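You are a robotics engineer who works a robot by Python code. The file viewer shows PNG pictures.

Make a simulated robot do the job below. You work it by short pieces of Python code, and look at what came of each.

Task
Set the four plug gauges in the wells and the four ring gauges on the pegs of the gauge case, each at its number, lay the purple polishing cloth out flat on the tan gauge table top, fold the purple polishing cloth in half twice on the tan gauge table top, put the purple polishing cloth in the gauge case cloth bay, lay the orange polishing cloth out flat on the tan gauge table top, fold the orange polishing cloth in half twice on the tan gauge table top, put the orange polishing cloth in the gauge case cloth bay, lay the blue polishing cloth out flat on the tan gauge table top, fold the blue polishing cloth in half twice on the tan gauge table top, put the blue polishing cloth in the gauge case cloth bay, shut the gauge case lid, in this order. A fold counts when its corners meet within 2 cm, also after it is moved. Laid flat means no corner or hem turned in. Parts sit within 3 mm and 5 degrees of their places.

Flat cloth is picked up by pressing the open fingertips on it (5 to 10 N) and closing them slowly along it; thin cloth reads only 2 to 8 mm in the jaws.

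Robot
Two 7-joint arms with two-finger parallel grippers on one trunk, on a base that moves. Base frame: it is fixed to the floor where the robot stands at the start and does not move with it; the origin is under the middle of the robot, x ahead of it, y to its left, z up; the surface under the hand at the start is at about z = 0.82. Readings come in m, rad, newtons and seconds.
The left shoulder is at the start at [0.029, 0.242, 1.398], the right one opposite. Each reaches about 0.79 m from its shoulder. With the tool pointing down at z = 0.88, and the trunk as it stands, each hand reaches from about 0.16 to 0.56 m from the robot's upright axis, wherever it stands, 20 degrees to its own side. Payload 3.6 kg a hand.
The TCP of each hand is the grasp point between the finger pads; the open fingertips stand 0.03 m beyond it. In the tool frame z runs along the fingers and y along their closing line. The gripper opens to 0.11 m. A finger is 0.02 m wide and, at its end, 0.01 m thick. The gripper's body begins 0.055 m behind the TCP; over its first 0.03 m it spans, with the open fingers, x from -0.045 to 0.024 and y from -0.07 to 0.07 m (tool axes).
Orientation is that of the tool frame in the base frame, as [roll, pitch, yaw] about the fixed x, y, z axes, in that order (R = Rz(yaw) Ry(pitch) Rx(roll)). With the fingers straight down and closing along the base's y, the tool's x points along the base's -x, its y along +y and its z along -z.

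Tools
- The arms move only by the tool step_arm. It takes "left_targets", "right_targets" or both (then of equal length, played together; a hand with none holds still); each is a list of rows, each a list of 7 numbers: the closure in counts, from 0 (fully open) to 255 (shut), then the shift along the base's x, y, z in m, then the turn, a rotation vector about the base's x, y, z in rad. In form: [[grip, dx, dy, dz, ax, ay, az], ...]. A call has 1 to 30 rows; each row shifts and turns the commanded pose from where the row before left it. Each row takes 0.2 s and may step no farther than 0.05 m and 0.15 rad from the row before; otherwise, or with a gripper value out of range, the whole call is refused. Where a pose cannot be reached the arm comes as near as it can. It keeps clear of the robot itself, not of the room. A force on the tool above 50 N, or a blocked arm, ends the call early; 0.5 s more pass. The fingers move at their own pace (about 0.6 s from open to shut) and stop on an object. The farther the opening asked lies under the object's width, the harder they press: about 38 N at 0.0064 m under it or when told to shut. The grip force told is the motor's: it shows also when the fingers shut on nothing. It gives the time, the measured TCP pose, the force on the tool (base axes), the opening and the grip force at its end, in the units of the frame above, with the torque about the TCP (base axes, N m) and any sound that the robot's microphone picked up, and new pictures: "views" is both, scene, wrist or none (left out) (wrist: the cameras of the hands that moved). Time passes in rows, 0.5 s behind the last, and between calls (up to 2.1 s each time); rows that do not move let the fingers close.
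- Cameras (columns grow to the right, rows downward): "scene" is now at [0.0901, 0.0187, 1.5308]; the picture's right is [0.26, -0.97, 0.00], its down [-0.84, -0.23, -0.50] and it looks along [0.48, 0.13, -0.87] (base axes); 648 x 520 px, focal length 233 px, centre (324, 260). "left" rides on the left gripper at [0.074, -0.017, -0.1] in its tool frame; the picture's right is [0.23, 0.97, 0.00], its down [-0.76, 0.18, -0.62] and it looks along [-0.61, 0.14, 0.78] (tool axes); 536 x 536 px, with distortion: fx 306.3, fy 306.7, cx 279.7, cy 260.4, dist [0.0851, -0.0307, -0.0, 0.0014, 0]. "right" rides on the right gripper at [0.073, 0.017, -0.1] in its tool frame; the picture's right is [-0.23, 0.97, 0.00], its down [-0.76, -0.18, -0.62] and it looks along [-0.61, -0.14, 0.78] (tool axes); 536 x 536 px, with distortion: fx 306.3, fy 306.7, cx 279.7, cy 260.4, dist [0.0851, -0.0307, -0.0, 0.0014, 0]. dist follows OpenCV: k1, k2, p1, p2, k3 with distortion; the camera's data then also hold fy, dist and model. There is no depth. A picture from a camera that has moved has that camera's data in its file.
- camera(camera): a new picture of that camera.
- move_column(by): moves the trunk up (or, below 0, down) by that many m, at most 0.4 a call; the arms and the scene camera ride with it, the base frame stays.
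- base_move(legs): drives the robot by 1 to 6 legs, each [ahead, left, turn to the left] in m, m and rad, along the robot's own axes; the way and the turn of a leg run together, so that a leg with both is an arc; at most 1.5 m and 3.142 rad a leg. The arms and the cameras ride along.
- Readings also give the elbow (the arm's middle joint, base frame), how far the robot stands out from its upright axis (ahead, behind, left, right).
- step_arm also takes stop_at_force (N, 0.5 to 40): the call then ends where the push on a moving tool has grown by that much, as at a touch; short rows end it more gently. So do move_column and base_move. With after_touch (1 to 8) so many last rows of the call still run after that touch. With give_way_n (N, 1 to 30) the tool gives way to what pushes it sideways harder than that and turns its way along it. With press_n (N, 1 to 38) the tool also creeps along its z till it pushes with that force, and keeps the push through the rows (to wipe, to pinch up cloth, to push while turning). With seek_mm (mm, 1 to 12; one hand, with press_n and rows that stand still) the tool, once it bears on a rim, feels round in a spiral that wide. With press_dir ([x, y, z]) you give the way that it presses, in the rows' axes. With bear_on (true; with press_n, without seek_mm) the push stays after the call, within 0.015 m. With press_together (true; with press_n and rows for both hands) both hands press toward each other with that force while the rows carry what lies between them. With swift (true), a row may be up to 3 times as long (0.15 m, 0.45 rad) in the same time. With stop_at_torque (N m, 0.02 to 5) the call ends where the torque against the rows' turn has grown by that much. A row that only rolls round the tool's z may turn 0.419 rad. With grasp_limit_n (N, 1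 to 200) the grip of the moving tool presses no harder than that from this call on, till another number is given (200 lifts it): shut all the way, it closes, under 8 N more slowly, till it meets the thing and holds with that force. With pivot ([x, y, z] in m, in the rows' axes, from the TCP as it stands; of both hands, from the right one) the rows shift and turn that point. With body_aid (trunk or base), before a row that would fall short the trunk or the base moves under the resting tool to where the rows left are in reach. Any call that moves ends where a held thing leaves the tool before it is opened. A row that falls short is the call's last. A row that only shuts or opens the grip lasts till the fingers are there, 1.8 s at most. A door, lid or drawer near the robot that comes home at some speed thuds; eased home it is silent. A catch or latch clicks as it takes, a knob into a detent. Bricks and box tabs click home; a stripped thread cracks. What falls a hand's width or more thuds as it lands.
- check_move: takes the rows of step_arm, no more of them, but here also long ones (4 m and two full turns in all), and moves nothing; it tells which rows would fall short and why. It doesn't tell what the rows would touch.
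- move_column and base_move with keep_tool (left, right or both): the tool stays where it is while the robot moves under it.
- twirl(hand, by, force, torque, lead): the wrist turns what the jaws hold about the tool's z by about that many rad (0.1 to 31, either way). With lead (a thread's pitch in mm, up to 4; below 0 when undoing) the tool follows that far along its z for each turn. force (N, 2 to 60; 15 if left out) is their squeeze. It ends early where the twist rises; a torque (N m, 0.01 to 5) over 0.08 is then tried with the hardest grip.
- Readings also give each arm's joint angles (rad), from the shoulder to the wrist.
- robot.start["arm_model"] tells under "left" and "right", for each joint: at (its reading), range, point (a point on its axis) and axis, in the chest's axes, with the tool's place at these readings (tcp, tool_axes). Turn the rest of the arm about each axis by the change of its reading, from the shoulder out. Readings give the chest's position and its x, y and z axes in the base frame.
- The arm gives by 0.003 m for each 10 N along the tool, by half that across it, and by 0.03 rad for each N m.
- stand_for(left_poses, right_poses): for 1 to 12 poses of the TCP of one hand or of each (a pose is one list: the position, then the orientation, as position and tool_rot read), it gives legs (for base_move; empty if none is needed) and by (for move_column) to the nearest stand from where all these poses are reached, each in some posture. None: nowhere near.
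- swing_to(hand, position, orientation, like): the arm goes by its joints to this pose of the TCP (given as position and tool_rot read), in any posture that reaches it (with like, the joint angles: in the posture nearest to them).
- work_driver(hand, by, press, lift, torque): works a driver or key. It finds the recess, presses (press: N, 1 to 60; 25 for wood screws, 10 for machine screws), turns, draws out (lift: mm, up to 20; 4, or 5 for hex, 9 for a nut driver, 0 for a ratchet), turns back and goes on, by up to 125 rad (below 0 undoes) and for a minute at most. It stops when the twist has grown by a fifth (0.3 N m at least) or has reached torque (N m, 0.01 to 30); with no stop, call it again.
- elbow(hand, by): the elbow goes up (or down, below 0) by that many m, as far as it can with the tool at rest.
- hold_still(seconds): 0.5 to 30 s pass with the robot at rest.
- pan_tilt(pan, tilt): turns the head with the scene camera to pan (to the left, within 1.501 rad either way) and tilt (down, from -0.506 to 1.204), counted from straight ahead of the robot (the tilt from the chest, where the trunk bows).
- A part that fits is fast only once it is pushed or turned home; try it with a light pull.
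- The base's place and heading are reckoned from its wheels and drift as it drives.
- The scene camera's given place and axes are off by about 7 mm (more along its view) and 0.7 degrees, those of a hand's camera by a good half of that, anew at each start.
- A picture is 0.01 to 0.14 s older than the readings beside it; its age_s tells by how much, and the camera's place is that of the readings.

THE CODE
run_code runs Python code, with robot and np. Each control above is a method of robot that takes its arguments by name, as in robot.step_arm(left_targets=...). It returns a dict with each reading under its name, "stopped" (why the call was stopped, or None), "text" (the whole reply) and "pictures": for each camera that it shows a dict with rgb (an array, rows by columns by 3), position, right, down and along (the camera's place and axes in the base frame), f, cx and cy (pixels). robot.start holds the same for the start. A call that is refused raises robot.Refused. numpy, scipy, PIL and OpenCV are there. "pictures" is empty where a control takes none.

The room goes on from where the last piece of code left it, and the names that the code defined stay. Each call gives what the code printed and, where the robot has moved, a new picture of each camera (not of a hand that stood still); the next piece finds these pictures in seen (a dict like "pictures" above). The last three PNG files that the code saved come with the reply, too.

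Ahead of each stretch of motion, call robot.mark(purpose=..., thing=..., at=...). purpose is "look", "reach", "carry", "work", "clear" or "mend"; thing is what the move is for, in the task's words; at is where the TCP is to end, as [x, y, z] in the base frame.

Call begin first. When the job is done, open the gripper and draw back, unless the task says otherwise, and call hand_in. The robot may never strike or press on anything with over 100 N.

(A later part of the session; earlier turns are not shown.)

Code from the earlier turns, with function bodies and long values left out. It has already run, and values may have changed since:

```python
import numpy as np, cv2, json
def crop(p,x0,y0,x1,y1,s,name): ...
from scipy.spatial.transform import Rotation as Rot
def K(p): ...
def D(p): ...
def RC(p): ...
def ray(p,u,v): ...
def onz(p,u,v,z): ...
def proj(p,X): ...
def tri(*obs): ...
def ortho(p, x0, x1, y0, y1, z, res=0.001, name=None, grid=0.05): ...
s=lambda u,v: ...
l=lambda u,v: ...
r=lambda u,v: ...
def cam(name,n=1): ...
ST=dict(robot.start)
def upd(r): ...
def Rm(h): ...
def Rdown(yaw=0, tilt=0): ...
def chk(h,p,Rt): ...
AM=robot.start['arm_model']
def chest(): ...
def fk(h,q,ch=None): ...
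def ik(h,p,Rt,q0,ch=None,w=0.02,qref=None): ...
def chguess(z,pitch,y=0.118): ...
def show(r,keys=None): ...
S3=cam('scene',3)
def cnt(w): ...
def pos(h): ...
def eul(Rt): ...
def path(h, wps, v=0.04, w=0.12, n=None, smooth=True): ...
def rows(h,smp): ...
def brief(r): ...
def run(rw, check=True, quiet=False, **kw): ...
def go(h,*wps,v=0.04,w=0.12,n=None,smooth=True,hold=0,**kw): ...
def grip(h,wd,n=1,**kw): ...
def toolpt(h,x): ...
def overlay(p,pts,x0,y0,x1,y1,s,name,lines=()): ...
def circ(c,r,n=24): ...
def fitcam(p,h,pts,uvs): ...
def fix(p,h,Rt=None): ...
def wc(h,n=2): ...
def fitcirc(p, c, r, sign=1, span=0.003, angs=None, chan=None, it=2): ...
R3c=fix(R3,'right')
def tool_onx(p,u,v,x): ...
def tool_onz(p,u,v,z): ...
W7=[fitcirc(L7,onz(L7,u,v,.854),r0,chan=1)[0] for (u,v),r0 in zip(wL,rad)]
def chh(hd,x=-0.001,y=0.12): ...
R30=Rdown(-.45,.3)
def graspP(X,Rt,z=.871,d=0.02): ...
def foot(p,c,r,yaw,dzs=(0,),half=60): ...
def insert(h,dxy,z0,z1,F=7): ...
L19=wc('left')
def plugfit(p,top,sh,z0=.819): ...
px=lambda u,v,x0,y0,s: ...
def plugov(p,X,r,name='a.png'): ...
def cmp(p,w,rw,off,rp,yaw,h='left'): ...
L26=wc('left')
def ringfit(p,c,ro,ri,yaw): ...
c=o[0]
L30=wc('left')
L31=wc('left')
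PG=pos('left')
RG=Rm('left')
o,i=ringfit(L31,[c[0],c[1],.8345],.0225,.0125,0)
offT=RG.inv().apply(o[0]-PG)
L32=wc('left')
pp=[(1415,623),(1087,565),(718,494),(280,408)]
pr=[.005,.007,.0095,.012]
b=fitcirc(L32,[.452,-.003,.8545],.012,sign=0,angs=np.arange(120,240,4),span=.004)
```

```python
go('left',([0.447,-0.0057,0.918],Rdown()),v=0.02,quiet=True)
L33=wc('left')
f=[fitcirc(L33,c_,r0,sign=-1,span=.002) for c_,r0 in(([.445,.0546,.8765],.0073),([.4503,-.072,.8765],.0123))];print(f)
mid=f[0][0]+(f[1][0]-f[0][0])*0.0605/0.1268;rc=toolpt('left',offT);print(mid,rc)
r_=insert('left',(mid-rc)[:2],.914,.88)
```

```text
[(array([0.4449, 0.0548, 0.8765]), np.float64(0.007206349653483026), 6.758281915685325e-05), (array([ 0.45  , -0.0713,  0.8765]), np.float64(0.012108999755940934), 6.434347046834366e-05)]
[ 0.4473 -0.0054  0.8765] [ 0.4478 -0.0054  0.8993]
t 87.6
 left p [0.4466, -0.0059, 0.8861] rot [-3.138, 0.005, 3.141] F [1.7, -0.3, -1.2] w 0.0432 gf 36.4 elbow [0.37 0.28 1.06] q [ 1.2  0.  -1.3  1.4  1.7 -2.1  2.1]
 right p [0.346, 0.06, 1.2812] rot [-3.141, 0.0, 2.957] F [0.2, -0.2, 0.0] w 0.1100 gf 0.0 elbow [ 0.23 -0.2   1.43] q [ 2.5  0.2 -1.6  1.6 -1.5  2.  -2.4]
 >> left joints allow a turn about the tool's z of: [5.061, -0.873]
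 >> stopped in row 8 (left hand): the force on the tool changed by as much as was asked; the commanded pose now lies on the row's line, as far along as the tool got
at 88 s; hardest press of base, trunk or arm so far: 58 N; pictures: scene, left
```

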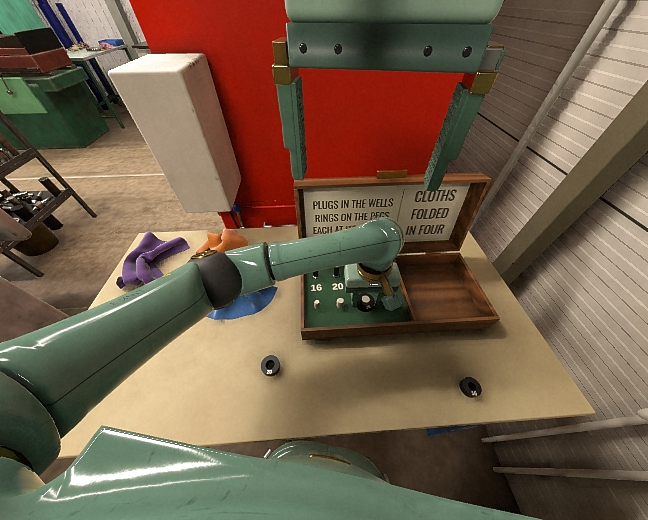

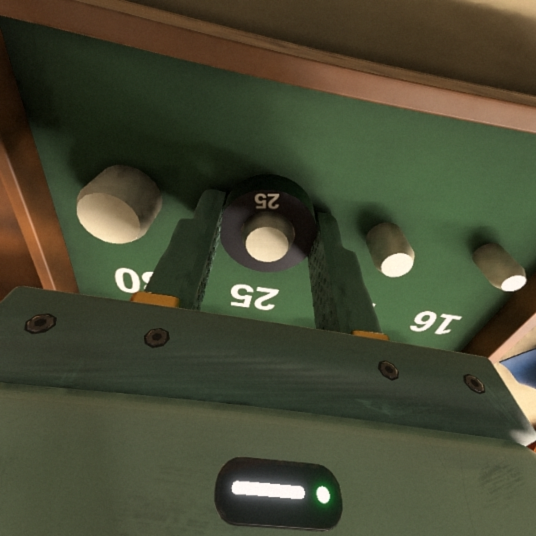

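```python
p=pos('left')
robot.mark(purpose='clear',thing='ring gauge 25',at=[p[0],p[1],0.935])
grip('left',0.054,quiet=True)
go('left',([p[0],p[1],0.935],),v=0.035,quiet=True)
L34=wc('left');crop(L34,90,60,490,300,3,'a.png')
robot.mark(purpose='reach',thing='ring gauge 20',at=[0.313,0.219,0.852])
R20=Rdown(-.6)
go('left',([0.40,0.1,0.94],Rdown(-.25),0.06),([0.315,0.219,0.91],R20,0.066),v=0.04)
L35=wc('left')
o,i=ringfit(L35,[.315,.217,.8345],.02,.01,-.6);print(o,i)
overlay(L35,[toolpt('left',[0,0,.03])],170,80,370,280,4,'b.png',[circ(o[0],o[1]),circ(i[0],i[1]),circ(o[0]-[0,0,.016],o[1])])
```

```text
t 91.3
 left p [0.3145, 0.2186, 0.9105] rot [3.141, -0.002, 2.54] F [-0.1, 0.5, -0.2] w 0.0660 gf 0.1 elbow [0.33 0.5  1.06] q [ 1.   0.8 -1.3  2.4  1.8 -2.2  1.9]
 right p [0.3461, 0.0603, 1.2811] rot [-3.141, 0.0, 2.957] F [-0.2, 0.0, 0.1] w 0.1100 gf 0.1 elbow [ 0.23 -0.2   1.43] q [ 2.5  0.2 -1.6  1.6 -1.5  2.  -2.4]
 >> left joints allow a turn about the tool's z of: [5.061, -1.047]
(array([0.3133, 0.2143, 0.8345]), np.float64(0.019628615080545978), 1.9270136709492736e-05) (array([0.313 , 0.2142, 0.8345]), np.float64(0.009899432998938721), 7.320259287660772e-05)
at 91 s; hardest press of base, trunk or arm so far: 58 N; pictures: scene, left, a.png, b.png
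```

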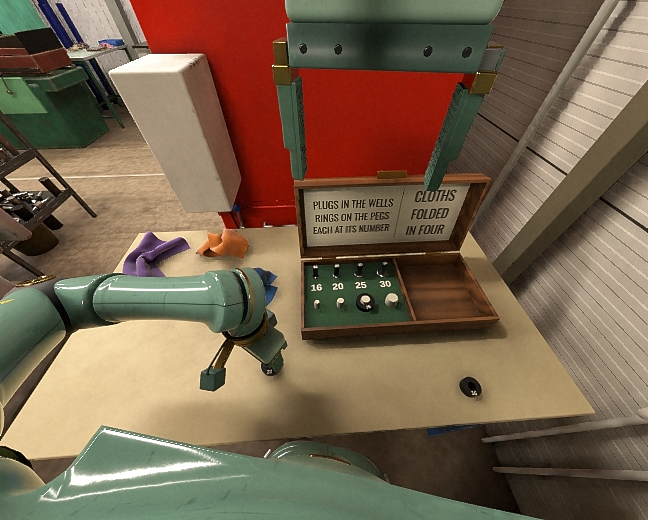

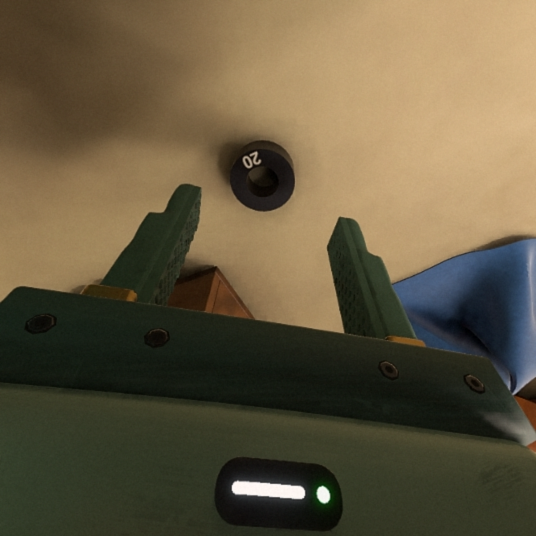

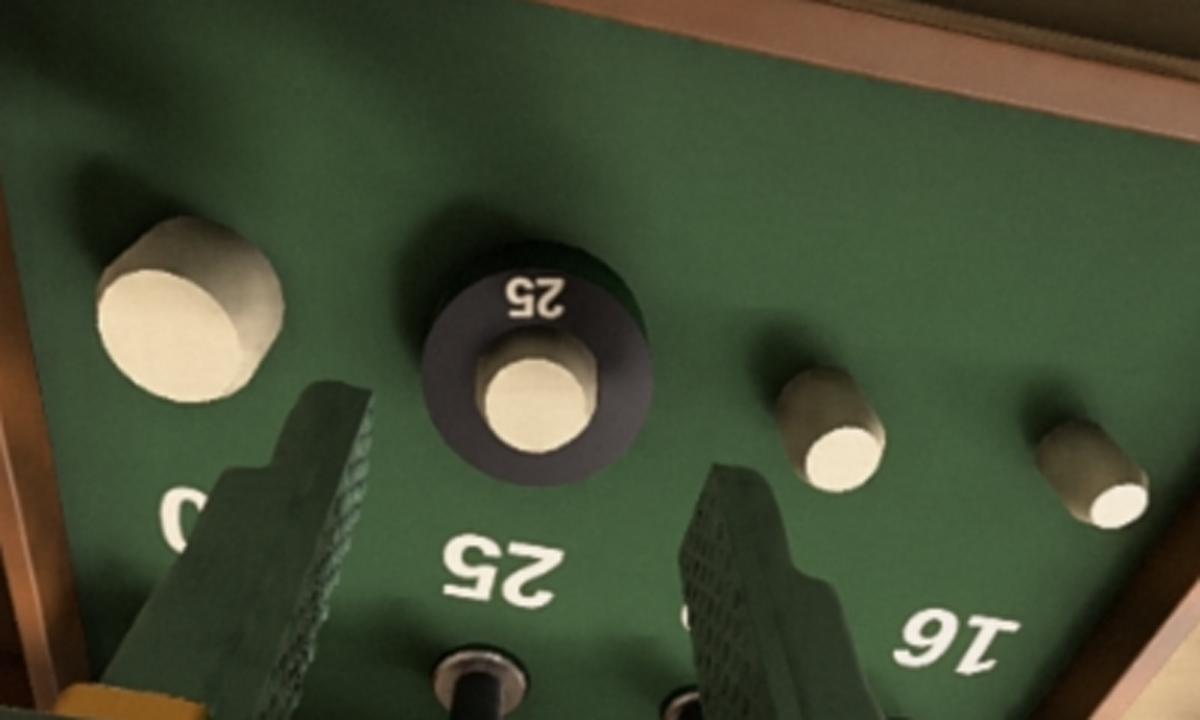

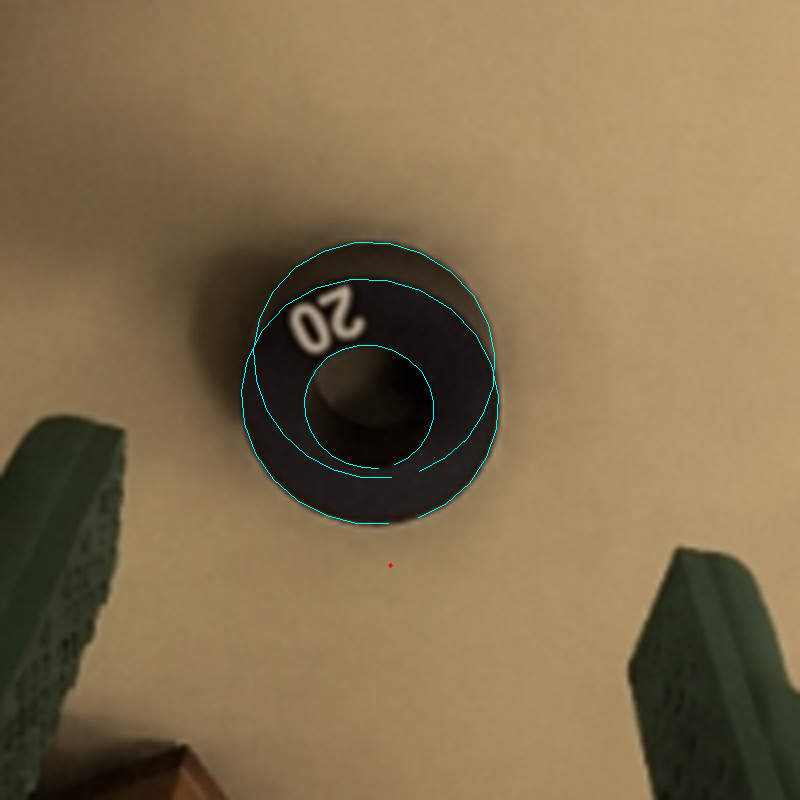

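```python
c=o[0]
go('left',([c[0]+.0005,c[1],0.852],R20,0.058),v=0.025,quiet=True)
L36=wc('left');o,i=ringfit(L36,[c[0],c[1],.834],.02,.01,-.6);d=o[0]-pos('left');print(o,d)
assert np.linalg.norm(d[:2])<.003 and abs(o[1]-.02)<.001
grip('left',0.0,quiet=True);L37=wc('left');PG=pos('left');RG=Rm('left')
o,i=ringfit(L37,o[0],.02,.01,-.6);offT=RG.inv().apply(o[0]-PG);print(ST['left_width'],o,i,offT)
robot.mark(purpose='carry',thing='ring gauge 20',at=[0.445,0.055,0.887])
go('left',(PG+[0.003,-.003,.06],R20),([0.36,0.16,0.95],),([0.448,0.053,0.96],),v=0.04)
L38=wc('left')
f=[fitcirc(L38,c_,r0,sign=-1,span=.003) for c_,r0 in(([.4428,.1113,.8765],.0053),([.445,.0546,.8765],.0073),([.4475,-.0055,.8765],.0098),([.4503,-.072,.8765],.0123))];print(f)
overlay(L38,[],90,40,450,280,4,'a.png',[circ(x[0],x[1]) for x in f])
```

```text
(array([0.3122, 0.2143, 0.834 ]), np.float64(0.01961210247679481), 4.84346163187252e-06) [-0.0011 -0.0003 -0.0177]
0.039 (array([0.3134, 0.2151, 0.834 ]), np.float64(0.01974069028899274), 2.016100451796357e-05) (array([0.3132, 0.2151, 0.834 ]), np.float64(0.00991900775699815), 7.435829805017575e-05) [0.0003 0.0003 0.0176]
t 95.8
 left p [0.4483, 0.0522, 0.9607] rot [-3.138, -0.005, 2.539] F [0.1, -0.2, -1.6] w 0.0390 gf 37.9 elbow [0.4  0.33 1.09] q [ 1.3  0.2 -1.2  1.6  2.  -2.3  1.7]
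 right p [0.3461, 0.0601, 1.2811] rot [-3.139, 0.0, 2.957] F [0.1, -0.2, 0.1] w 0.1100 gf 0.0 elbow [ 0.23 -0.2   1.43] q [ 2.5  0.2 -1.6  1.6 -1.5  2.  -2.4]
 >> left joints allow a turn about the tool's z of: [4.887, -1.396]
[(array([0.4421, 0.1118, 0.8765]), np.float64(0.00541548467723143), 0.00014748578888169103), (array([0.4446, 0.055 , 0.8765]), np.float64(0.007562098686845875), 0.00016023822821245072), (array([ 0.4469, -0.0069,  0.8765]), np.float64(0.009721074411477031), 8.558937514822288e-05), (array([ 0.4497, -0.0726,  0.8765]), np.float64(0.012396160119985743), 6.501522411444693e-05)]
at 96 s; hardest press of base, trunk or arm so far: 58 N; pictures: scene, left, a.png
```

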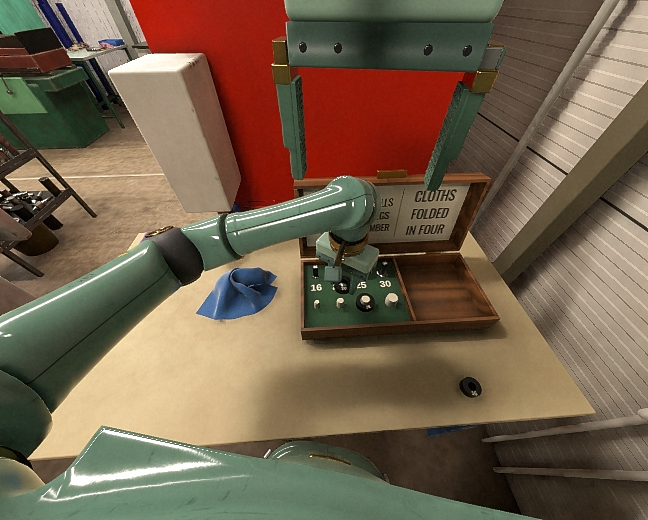

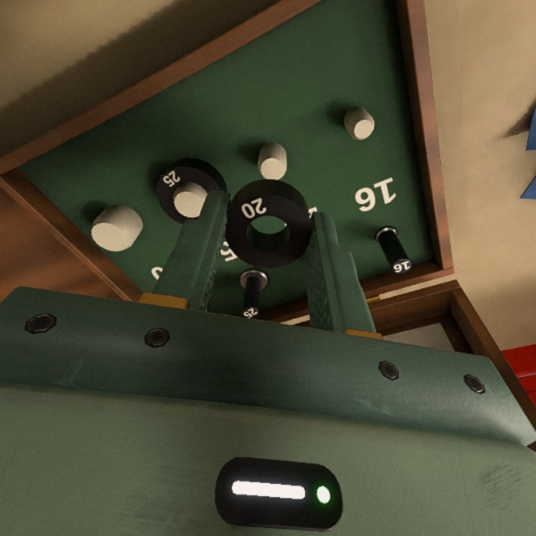

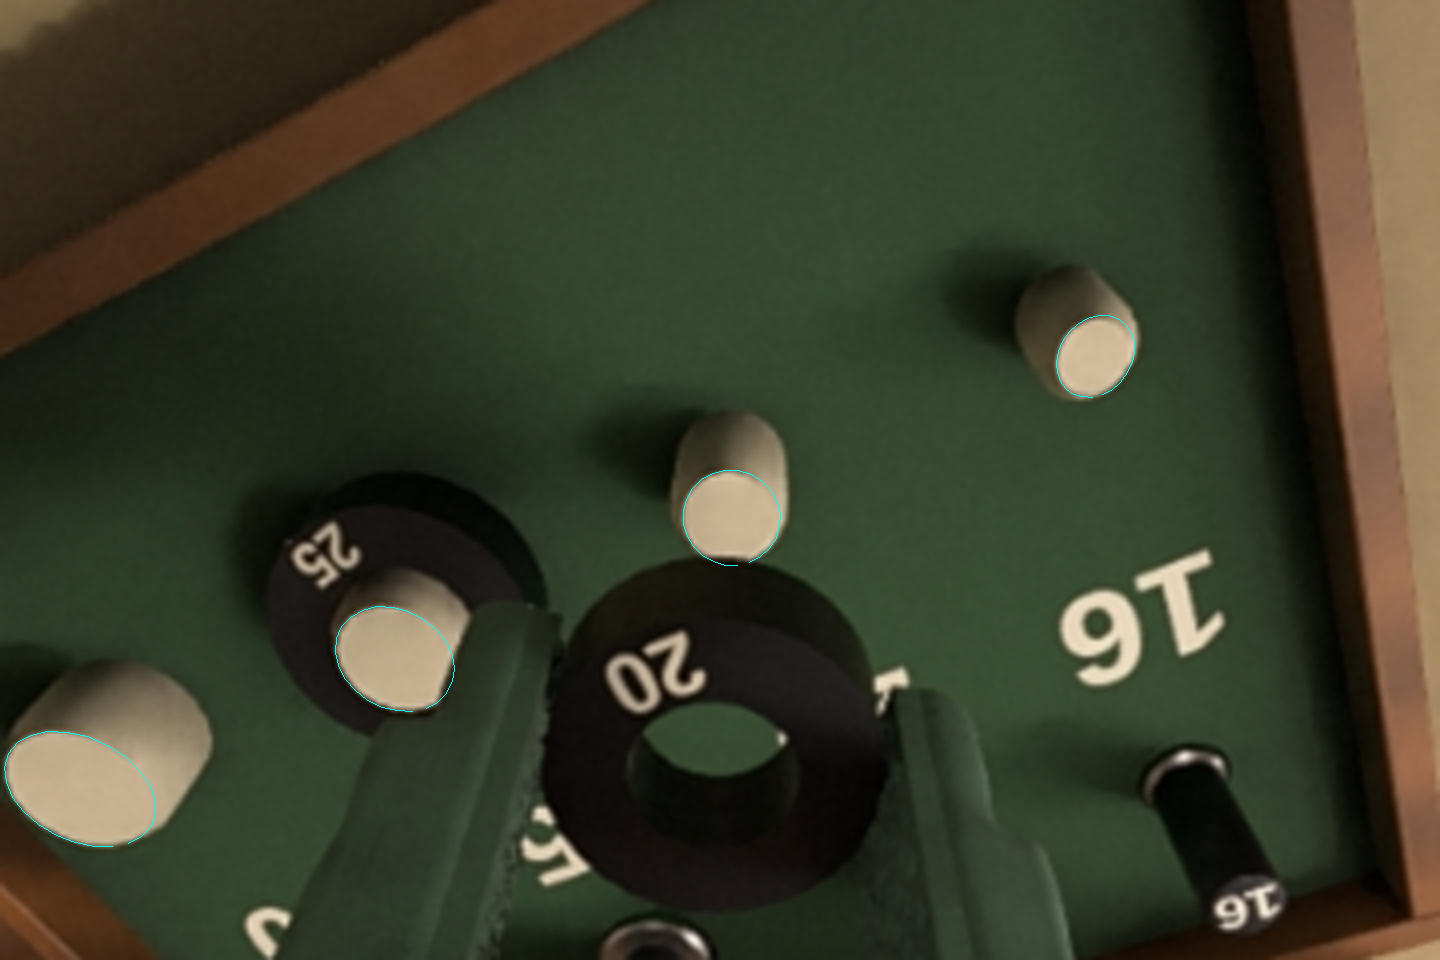

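```python
go('left',([0.444,0.0552,0.917],R20),v=0.02,quiet=True)
L39=wc('left')
a=fitcirc(L39,f[0][0],.0053,sign=-1,span=.002);b=fitcirc(L39,f[3][0],.0123,sign=-1,span=.002);print(a,b)
tgt=f[1][0]+(a[0]-f[0][0])*.69+(b[0]-f[3][0])*.31;rc=toolpt('left',offT);print(tgt,rc)
r_=insert('left',(tgt-rc)[:2],.913,.879)
```

```text
(array([0.4417, 0.1116, 0.8765]), np.float64(0.00520841799788031), 5.975037633325483e-05) (array([ 0.4491, -0.0711,  0.8765]), np.float64(0.012263941852754964), 4.248218609189186e-05)
[0.4442 0.0553 0.8765] [0.4441 0.0556 0.8984]
t 99.2
 left p [0.4446, 0.0551, 0.8859] rot [3.14, 0.002, 2.539] F [-0.2, 0.1, -1.4] w 0.0387 gf 38.3 elbow [0.37 0.33 1.04] q [ 1.1  0.2 -1.2  1.6  1.7 -2.2  1.6]
 right p [0.3458, 0.0601, 1.2812] rot [-3.141, 0.002, 2.957] F [0.1, 0.0, 0.5] w 0.1100 gf 0.0 elbow [ 0.23 -0.2   1.43] q [ 2.5  0.2 -1.6  1.6 -1.5  2.  -2.4]
 >> left joints allow a turn about the tool's z of: [4.538, -1.396]
 >> stopped in row 8 (left hand): the force on the tool changed by as much as was asked; the commanded pose now lies on the row's line, as far along as the tool got
at 99 s; hardest press of base, trunk or arm so far: 58 N; pictures: scene, left
```

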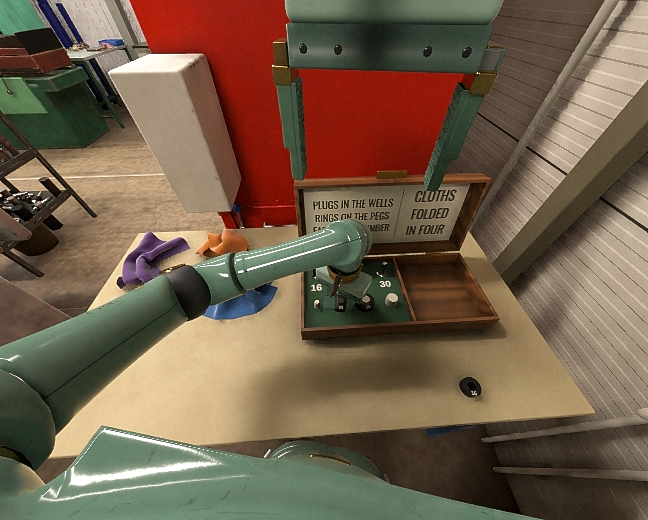

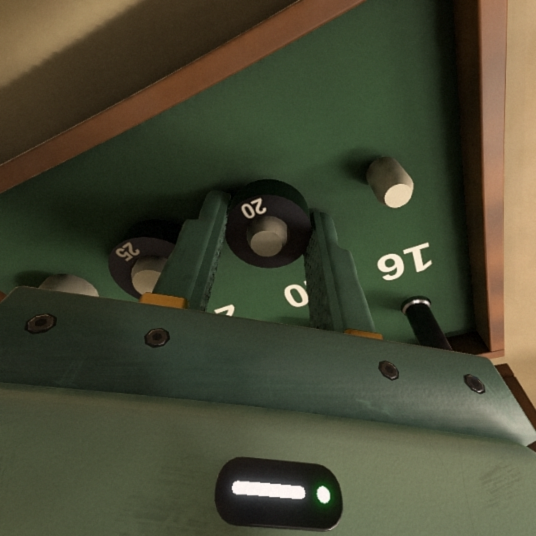

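```python
p=pos('left')
robot.mark(purpose='clear',thing='ring gauge 20',at=[0.46,0.33,1.02])
grip('left',0.048,quiet=True)
go('left',([p[0],p[1],0.94],),([0.45,0.12,0.98],),([0.46,0.33,1.02],Rdown(-.7,.2),0.07),v=0.045)
L40=wc('left');R4=wc('right');S5=cam('scene',3)
crop(L40,0,0,536,330,3,'a.png');crop(R4,80,40,480,360,4,'b.png');crop(S5,280,160,520,350,6,'c.png')
```

```text
t 102.2
 left p [0.4606, 0.3302, 1.0201] rot [3.142, 0.204, 2.449] F [0.2, -0.1, -0.6] w 0.0689 gf 0.1 elbow [0.28 0.59 1.12] q [ 0.9  1.1 -0.7  2.2  2.1 -2.1  1.1]
 right p [0.3461, 0.0601, 1.2811] rot [-3.141, 0.0, 2.957] F [0.3, -0.4, 0.2] w 0.1100 gf 0.2 elbow [ 0.23 -0.2   1.43] q [ 2.5  0.2 -1.6  1.6 -1.5  2.  -2.4]
 >> left joints allow a turn about the tool's z of: [4.538, -1.92]
at 102 s; hardest press of base, trunk or arm so far: 58 N; pictures: scene, left, a.png, b.png, c.png
```

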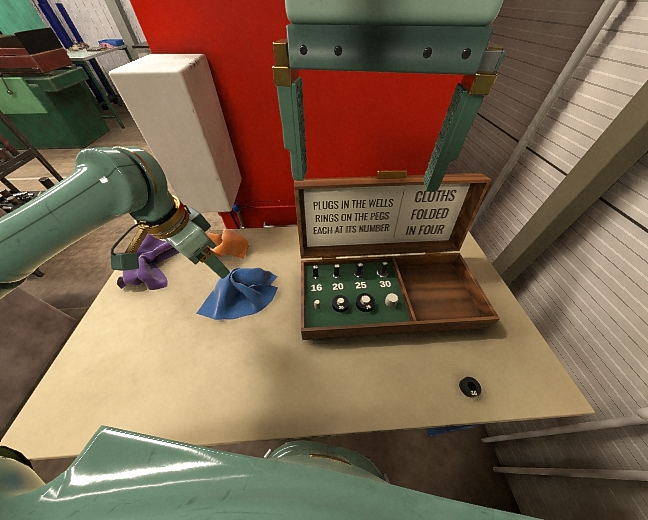

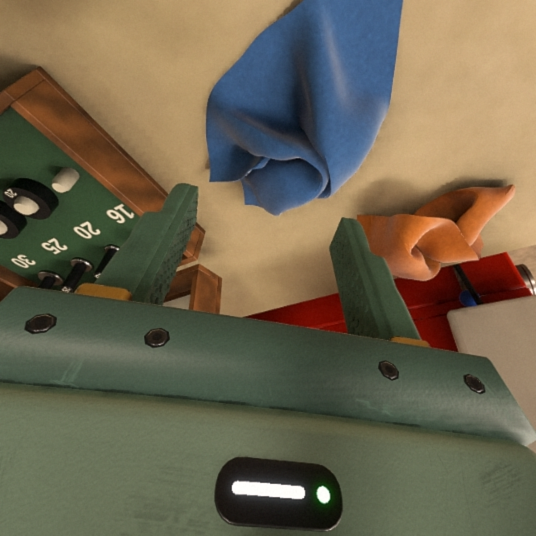

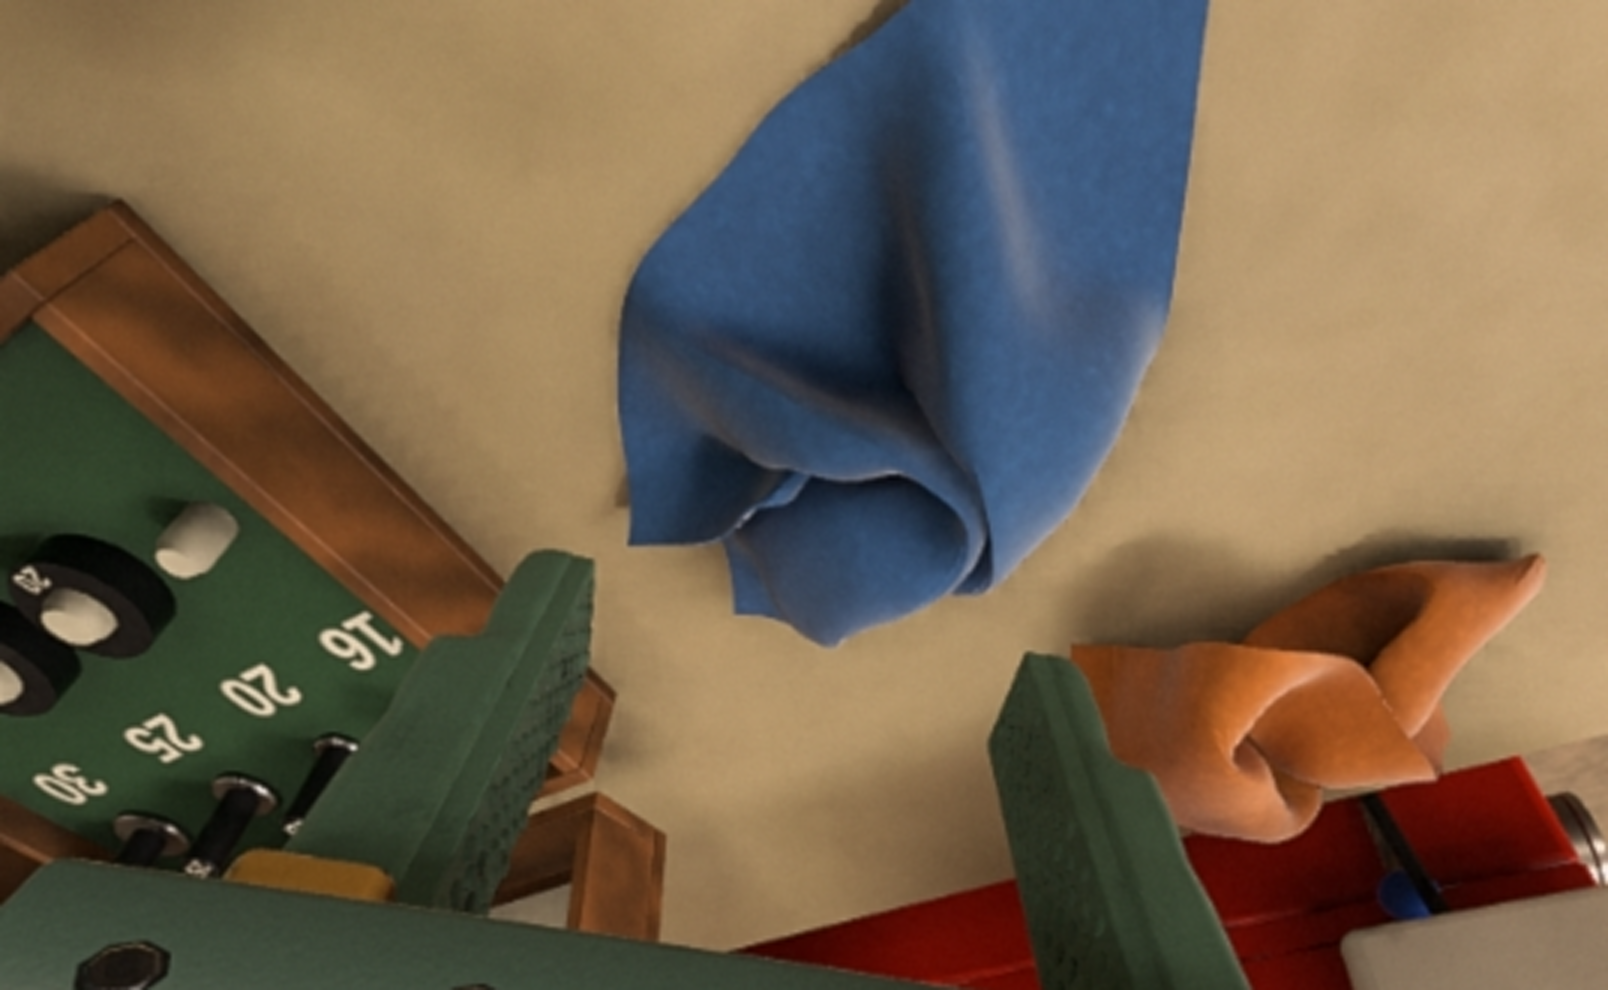

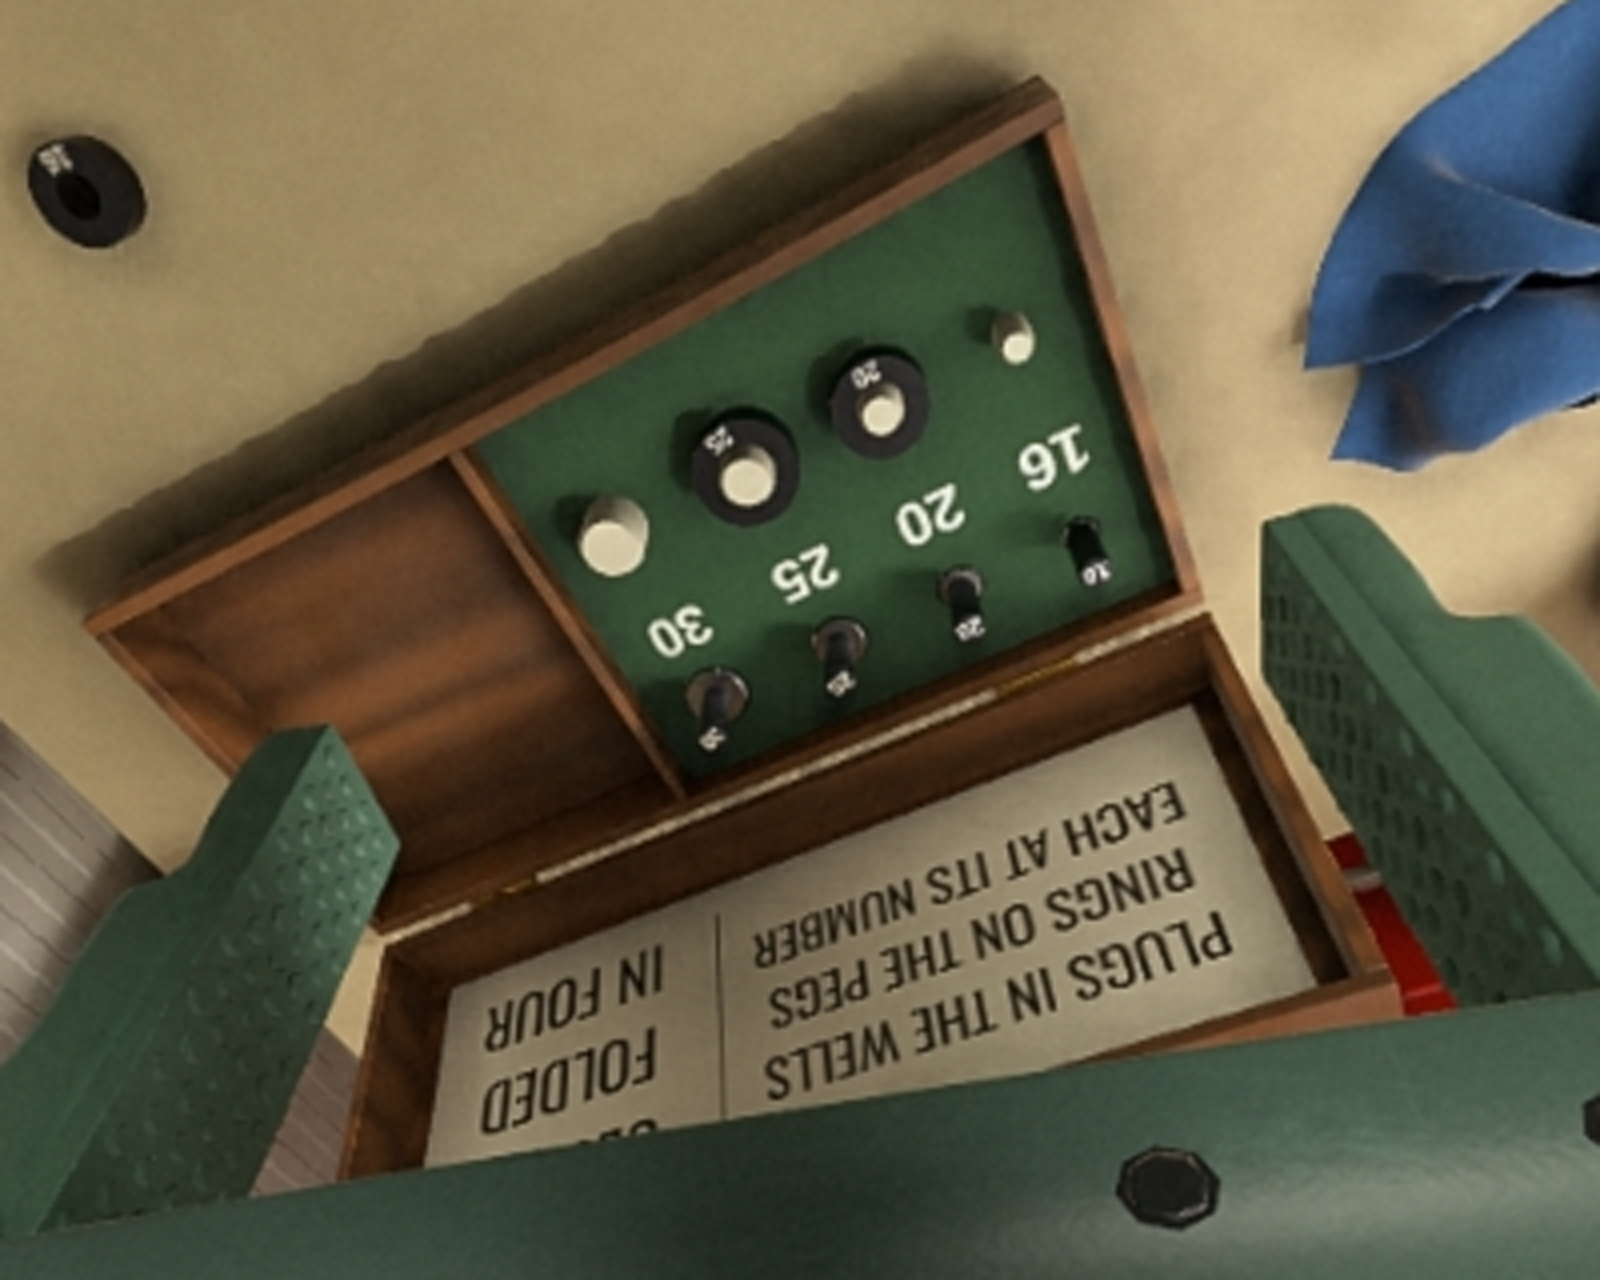

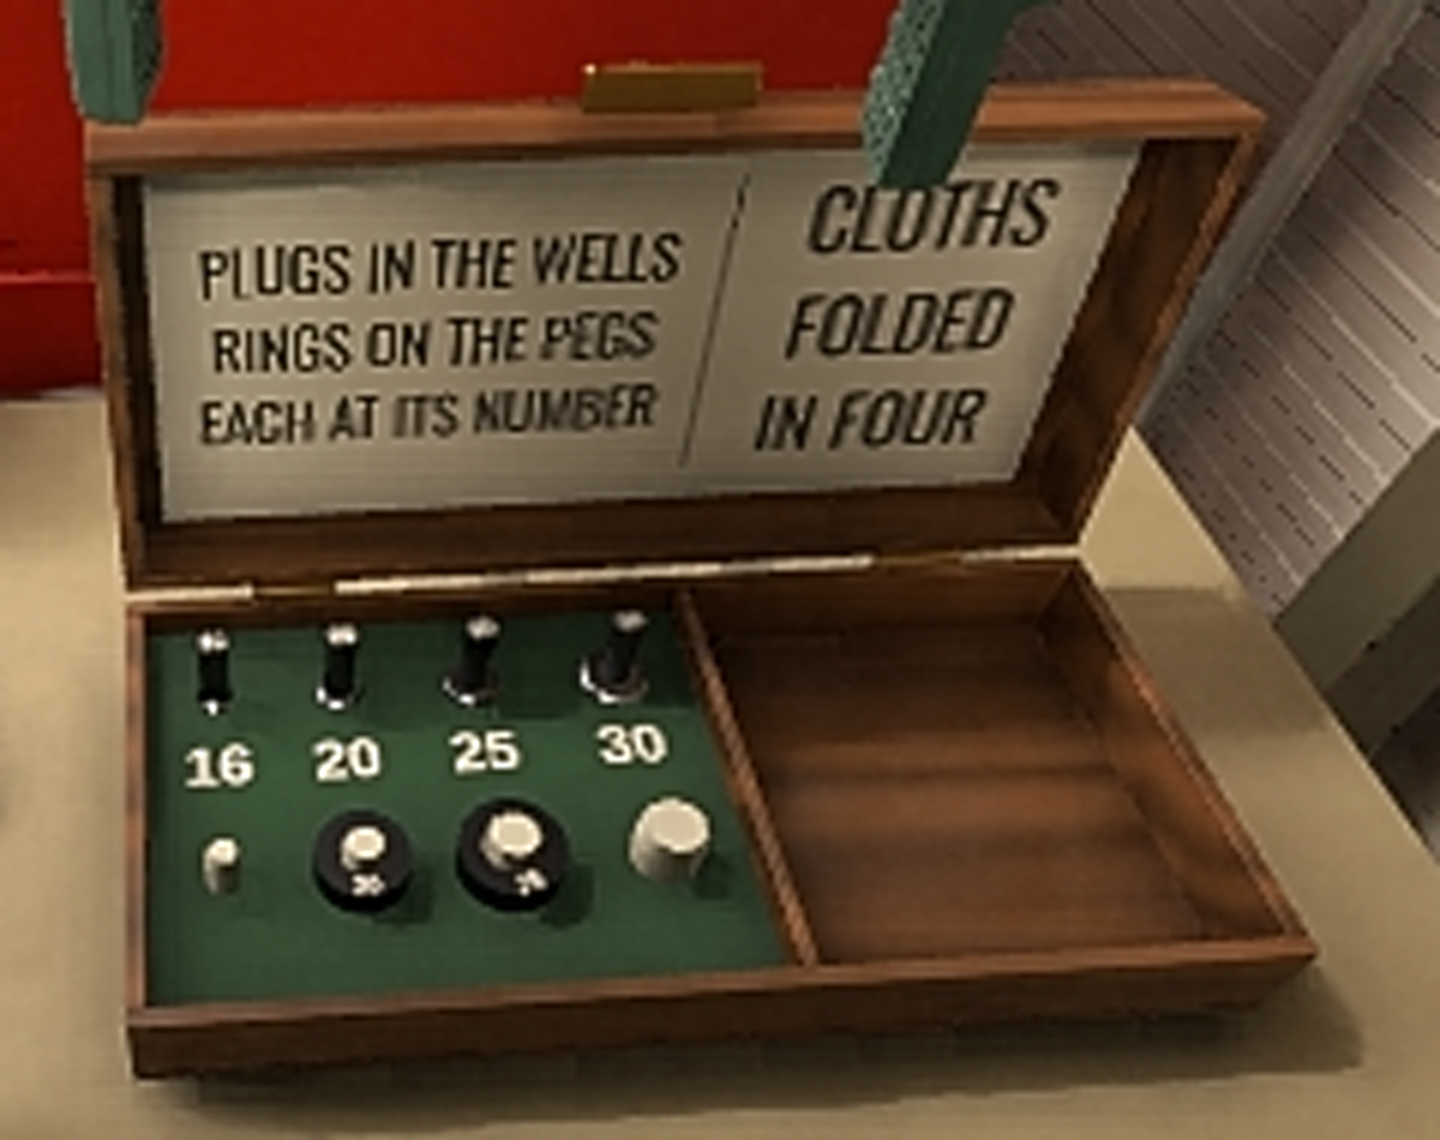

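```python
l=lambda u,v:(L40,*px(u,v,0,0,3));r=lambda u,v:(R4,*px(u,v,80,40,4));s=lambda u,v:(S5,*px(u,v,280,160,6))
print('base BL top',tri(l(590,779),(L26,319,198),(L38,454,275.5)),tri(r(1200,592),l(590,779)),tri(r(1200,592),s(126,604)))
print('lid rim BL',tri(l(598,794),(L26,318,208),(L38,457,281)),tri(r(1212,614),l(598,794)))
print('lid back BL',tri(l(666,835),(L19,66,119)))
print('base FL top',tri(l(12,273),r(1063,100)),'FL bottom',tri(l(120,198),r(1036,75)))
print('lid rim TL',tri(r(1386,968),s(88,166)),tri((R3c,*px(1125,745,120,140,5)),s(88,166)))
print('peg16',tri(r(1016,346),s(222,851)),tri(r(1016,346),(L38,*proj(L38,f[0][0])[0])))
for nm,u,v in(('TL rim',88,166),('TL back',86,122),('TR rim',1264,120),('TR back',1213,80),('tabL',584,110),('tabLtop',584,66),('tabR',760,104),('FR',1316,948),('BR',1080,560),('div',810,962)):
    print(nm,[onz(S5,*px(u,v,280,160,6),z) for z in(.866,1.06,1.07)])
print(onz(R4,*px(84,627,80,40,4),.866),onz(R4,*px(455,455,80,40,4),.866),onz(R4,*px(87,193,80,40,4),.834))
```

```text
base BL top (array([0.58  , 0.1566, 0.87  ]), [0.0008, 0.0022, 0.003]) (array([0.5758, 0.1575, 0.8691]), [0.003, 0.003]) (array([0.5582, 0.1548, 0.894 ]), [0.0013, 0.0013])
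lid rim BL (array([0.5851, 0.1576, 0.8737]), [0.0005, 0.0011, 0.0016]) (array([0.5831, 0.1588, 0.8742]), [0.0008, 0.0008])
lid back BL (array([0.6296, 0.1573, 0.8628]), [0.0002, 0.0002])
base FL top (array([0.3711, 0.1506, 0.8689]), [0.0003, 0.0003]) FL bottom (array([0.37  , 0.1491, 0.8178]), [0.0016, 0.0016])
lid rim TL (array([0.6087, 0.157 , 1.0791]), [0.001, 0.001]) (array([0.54  , 0.1519, 1.1207]), [0.002, 0.002])
peg16 (array([0.4328, 0.1131, 0.8926]), [0.0013, 0.0013]) (array([0.4382, 0.1116, 0.8816]), [0.002, 0.002])
TL rim [array([0.9582, 0.1987, 0.866 ]), array([0.6404, 0.1616, 1.06  ]), array([0.624 , 0.1597, 1.07  ])]
TL back [array([1.0121, 0.2031, 0.866 ]), array([0.673 , 0.1643, 1.06  ]), array([0.6556, 0.1623, 1.07  ])]
TR rim [array([ 0.9943, -0.5854,  0.866 ]), array([ 0.6623, -0.3136,  1.06  ]), array([ 0.6451, -0.2996,  1.07  ])]
TR back [array([ 1.0474, -0.5761,  0.866 ]), array([ 0.6945, -0.308 ,  1.06  ]), array([ 0.6763, -0.2942,  1.07  ])]
tabL [array([ 1.0188, -0.1324,  0.866 ]), array([ 0.6771, -0.039 ,  1.06  ]), array([ 0.6595, -0.0342,  1.07  ])]
tabLtop [array([ 1.078 , -0.1428,  0.866 ]), array([ 0.713 , -0.0454,  1.06  ]), array([ 0.6942, -0.0403,  1.07  ])]
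tabR [array([ 1.0235, -0.2533,  0.866 ]), array([ 0.68  , -0.1123,  1.06  ]), array([ 0.6623, -0.1051,  1.07  ])]
FR [array([ 0.3953, -0.3054,  0.866 ]), array([ 0.2992, -0.144 ,  1.06  ]), array([ 0.2942, -0.1356,  1.07  ])]
BR [array([ 0.5993, -0.2979,  0.866 ]), array([ 0.4228, -0.1394,  1.06  ]), array([ 0.4137, -0.1312,  1.07  ])]
div [array([ 0.3945, -0.1093,  0.866 ]), array([ 0.2987, -0.025 ,  1.06  ]), array([ 0.2937, -0.0207,  1.07  ])]
[ 0.3886 -0.3099  0.866 ] [ 0.388  -0.1134  0.866 ] [ 0.2571 -0.1982  0.834 ]
at 102 s; hardest press of base, trunk or arm so far: 58 N; pictures: none, as the robot has not moved
```

```python
TH=np.radians(2.5);E1=np.array([np.cos(TH),np.sin(TH),0]);E2=np.array([-np.sin(TH),np.cos(TH),0]);EZ=np.array([0,0,1.])
HG=np.array([.582,.157,.870])
def lidpose(al,rad=.17,inset=-0.005,phi=0.25,H=None):
    H=HG if H is None else H
    u=-np.cos(al)*E1+np.sin(al)*EZ;n=np.sin(al)*E1+np.cos(al)*EZ
    z=-E2*np.cos(phi)-u*np.sin(phi);y=-n;x=np.cross(y,z)
    return H+u*rad+n*.025-E2*inset,Rot.from_matrix(np.stack([x,y,z],1))
def chs(z,pitch,y,hd=0,x=0):
    Rz=Rot.from_euler('z',hd).as_matrix();return np.array([x,y,0])+Rz@np.array([.37*np.sin(pitch),0,z]),Rz@Rot.from_euler('y',pitch).as_matrix()
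for ch in(chs(1.11,.23,.2),):
  for phi in(0,.25):
    q=np.array(ST['left_joint angles'])
    for a in(104,75,45,15):
        p,Rt=lidpose(np.radians(a),phi=phi);q,e=ik('left',p,Rt,q,ch);print('L',phi,a,p,q.round(1),round(e,3),fk('left',q,ch)[2][3].round(2))
  for yaw in(-1.57,0,1.57):
    q=np.array(ST['right_joint angles'])
    for p,t in(([.5,.05,1.2],0),([.62,-.1,1.1],0),([.675,-.11,.95],0),([.675,-.11,.85],0),([.55,-.05,1.17],0)):
        q,e=ik('right',np.array(p),Rdown(yaw,t),q,ch);print('R',yaw,p,q.round(1),round(e,3),fk('right',q,ch)[2][3].round(2))
for z in(.2,.3,.4): print(onz(S3,265,458,z),onz(S3,390,483,z),onz(S3,330,441,z))
print(onz(S3,217,424,0),onz(S3,215,431,0))
```

```text
L 0 104 [0.6471 0.1648 1.0289] [ 1.3  0.2 -0.7  1.1  2.5 -1.2  2.5] 0.0 [0.38 0.48 0.97]
L 0 75 [0.5619 0.1611 1.0407] [ 1.1  0.3 -0.7  1.6  2.2 -1.   2.2] 0.0 [0.35 0.52 0.92]
L 0 45 [0.4793 0.1575 1.0079] [ 0.8  0.3 -0.6  1.9  1.9 -1.   1.9] 0.0 [0.29 0.53 0.87]
L 0 15 [0.4242 0.1551 0.9381] [ 0.5  0.3 -0.6  2.   1.9 -1.   1.2] 0.0 [0.22 0.52 0.82]
L 0.25 104 [0.6471 0.1648 1.0289] [ 1.4  0.2 -0.8  1.   2.4 -1.4  2.7] 0.0 [0.4  0.48 1.01]
L 0.25 75 [0.5619 0.1611 1.0407] [ 1.2  0.3 -0.7  1.7  2.  -1.1  2.6] 0.0 [0.36 0.53 0.95]
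L 0.25 45 [0.4793 0.1575 1.0079] [ 0.9  0.4 -0.7  2.1  1.5 -1.   2.3] 0.0 [0.3  0.54 0.89]
L 0.25 15 [0.4242 0.1551 0.9381] [ 0.6  0.5 -0.8  2.2  1.2 -0.7  1.6] 0.0 [0.23 0.56 0.84]
R -1.57 [0.5, 0.05, 1.2] [ 2.6  0.5 -1.9  1.4 -1.7  2.2 -1.5] 0.0 [ 0.31 -0.15  1.31]
R -1.57 [0.62, -0.1, 1.1] [ 2.4  0.5 -2.1  1.  -1.8  2.1 -1.9] 0.0 [ 0.35 -0.18  1.25]
R -1.57 [0.675, -0.11, 0.95] [ 2.   0.5 -2.   0.8 -1.7  1.8 -1.9] 0.0 [ 0.39 -0.16  1.16]
R -1.57 [0.675, -0.11, 0.85] [ 1.8  0.5 -2.   0.8 -1.7  1.6 -1.8] 0.0 [ 0.4  -0.15  1.1 ]
R -1.57 [0.55, -0.05, 1.17] [ 2.6  0.6 -2.   1.3 -1.7  2.2 -1.7] 0.0 [ 0.31 -0.19  1.29]
R 0 [0.5, 0.05, 1.2] [ 2.7  0.4 -2.   1.4 -1.6  2.1 -3. ] 0.005 [ 0.3  -0.15  1.32]
R 0 [0.62, -0.1, 1.1] [ 2.5  0.6 -2.2  1.4 -1.6  1.7 -3. ] 0.062 [ 0.31 -0.21  1.27]
R 0 [0.675, -0.11, 0.95] [ 2.2  0.6 -2.3  1.2 -1.6  1.4 -3. ] 0.052 [ 0.37 -0.19  1.2 ]
R 0 [0.675, -0.11, 0.85] [ 2.   0.5 -2.2  1.1 -1.6  1.3 -3. ] 0.039 [ 0.38 -0.18  1.14]
R 0 [0.55, -0.05, 1.17] [ 2.7  0.6 -2.1  1.5 -1.6  1.9 -3. ] 0.043 [ 0.29 -0.2   1.3 ]
R 1.57 [0.5, 0.05, 1.2] [ 3.   0.4 -2.3  2.3 -1.6  0.9 -3. ] 0.245 [ 0.24 -0.15  1.37]
R 1.57 [0.62, -0.1, 1.1] [ 2.7  0.5 -2.6  2.1 -2.1  0.9 -3. ] 0.27 [ 0.29 -0.18  1.31]
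R 1.57 [0.675, -0.11, 0.95] [ 2.3  0.6 -2.6  1.9 -2.3  0.7 -3. ] 0.237 [ 0.35 -0.2   1.22]
R 1.57 [0.675, -0.11, 0.85] [ 2.1  0.6 -2.6  1.7 -2.4  0.6 -3. ] 0.207 [ 0.37 -0.2   1.16]
R 1.57 [0.55, -0.05, 1.17] [ 3.   0.4 -2.6  2.3 -1.8  0.8 -3. ] 0.263 [ 0.24 -0.16  1.36]
[0.136  0.3545 0.2   ] [ 0.1359 -0.1112  0.2   ] [0.2227 0.1177 0.2   ]
[0.1373 0.3352 0.3   ] [ 0.1372 -0.0903  0.3   ] [0.2165 0.1188 0.3   ]
[0.1386 0.3159 0.4   ] [ 0.1385 -0.0694  0.4   ] [0.2103 0.12   0.4   ]
[0.2194 0.6593 0.    ] [0.1923 0.6565 0.    ]
at 102 s; hardest press of base, trunk or arm so far: 58 N; pictures: none, as the robot has not moved
```

```python
def jac(h,q,ch):
    p,Rr,_=fk(h,q,ch);J=np.zeros((6,7))
    for i in range(7):
        d=np.array(q,float);d[i]+=1e-5;p2,R2,_=fk(h,d,ch);J[:3,i]=(p2-p)/1e-5;J[3:,i]=Rot.from_matrix(R2@Rr.T).as_rotvec()/1e-5
    return J
def sim(h,q,wps,ch=None,k=0.,pw=1,step=.01):
    q=np.array(q,float);rg=np.array(AM[h]['range']);mid=rg.mean(1);hw=(rg[:,1]-rg[:,0])/2;tr=[]
    for pt,Rt in wps:
        p0,R0,_=fk(h,q,ch);R0=Rot.from_matrix(R0);rv=(Rt*R0.inv()).as_rotvec();n=int(max(np.linalg.norm(pt-p0)/step,np.linalg.norm(rv)/.04,1))+1
        for j in range(1,n+1):
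            pj=p0+(np.array(pt)-p0)*j/n;Rj=Rot.from_rotvec(rv*j/n)*R0
            for it in range(2):
                p,Rr,pts=fk(h,q,ch);e=np.r_[pj-p,(Rj*Rot.from_matrix(Rr).inv()).as_rotvec()];J=jac(h,q,ch);Ji=J.T@np.linalg.inv(J@J.T+1e-5*np.eye(6))
                x=(q-mid)/hw;q=np.clip(q+Ji@e+(np.eye(7)-Ji@J)@(-k*np.sign(x)*abs(x)**pw),rg[:,0],rg[:,1])
            tr.append((q.copy(),pts[3],np.linalg.norm(e[:3])))
    return q,tr
ch0=(np.array([0.0458,0.1188,1.2129]),Rot.from_euler('y',.1258).as_matrix())
for k,pw in((0,1),(.005,1),(.02,1),(.02,5),(.1,5)):
    q,_=ik('left',np.array([.3144,.4497,.8914]),Rdown(),np.array([0.6,1.4,-0.9,2.3,1.7,-1.7,1.4]),ch0)
    q1,_=sim('left',q,[([.32,.44,.95],Rdown()),([.37,.36,.985],Rdown()),([.532,.062,.985],Rdown())],ch0,k,pw)
    q,_=ik('left',np.array([.536,.062,.96]),Rdown(),np.array([1.35,-0.15,-1.1,0.9,1.75,-2.1,1.7]),ch0)
    q2,_=sim('left',q,[([.48,.2,.985],Rdown()),([.38,.5,.985],Rdown(-.2,.1)),([.24,.66,.955],R30)],ch0,k,pw)
    print(k,pw,q1.round(1),q2.round(1))
print('real [1.4 -0.1 -1.1 1. 1.8 -2.2 1.8] [0.9 2.2 -1.4 2.1 2.1 -0.7 -0.5]')
```

```text
0 1 [ 1.4 -0.1 -1.1  1.   1.8 -2.3  1.8] [ 0.9  2.1 -1.4  2.1  2.1 -0.7 -0.5]
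0.005 1 [ 1.4 -0.1 -1.2  1.   1.9 -2.2  1.8] [ 1.   2.1 -1.5  2.1  2.1 -0.8 -0.5]
0.02 1 [ 1.5 -0.1 -1.4  1.   2.  -2.   1.7] [ 1.   2.1 -1.5  2.1  2.1 -0.8 -0.5]
0.02 5 [ 1.5 -0.1 -1.3  1.   1.9 -2.1  1.8] [ 1.1  2.1 -1.6  2.1  2.1 -0.9 -0.4]
0.1 5 [ 1.6 -0.1 -1.5  1.   2.1 -1.9  1.7] [ 1.3  2.1 -1.7  2.1  2.  -1.  -0.3]
real [1.4 -0.1 -1.1 1. 1.8 -2.2 1.8] [0.9 2.2 -1.4 2.1 2.1 -0.7 -0.5]
at 102 s; hardest press of base, trunk or arm so far: 58 N; pictures: none, as the robot has not moved
```

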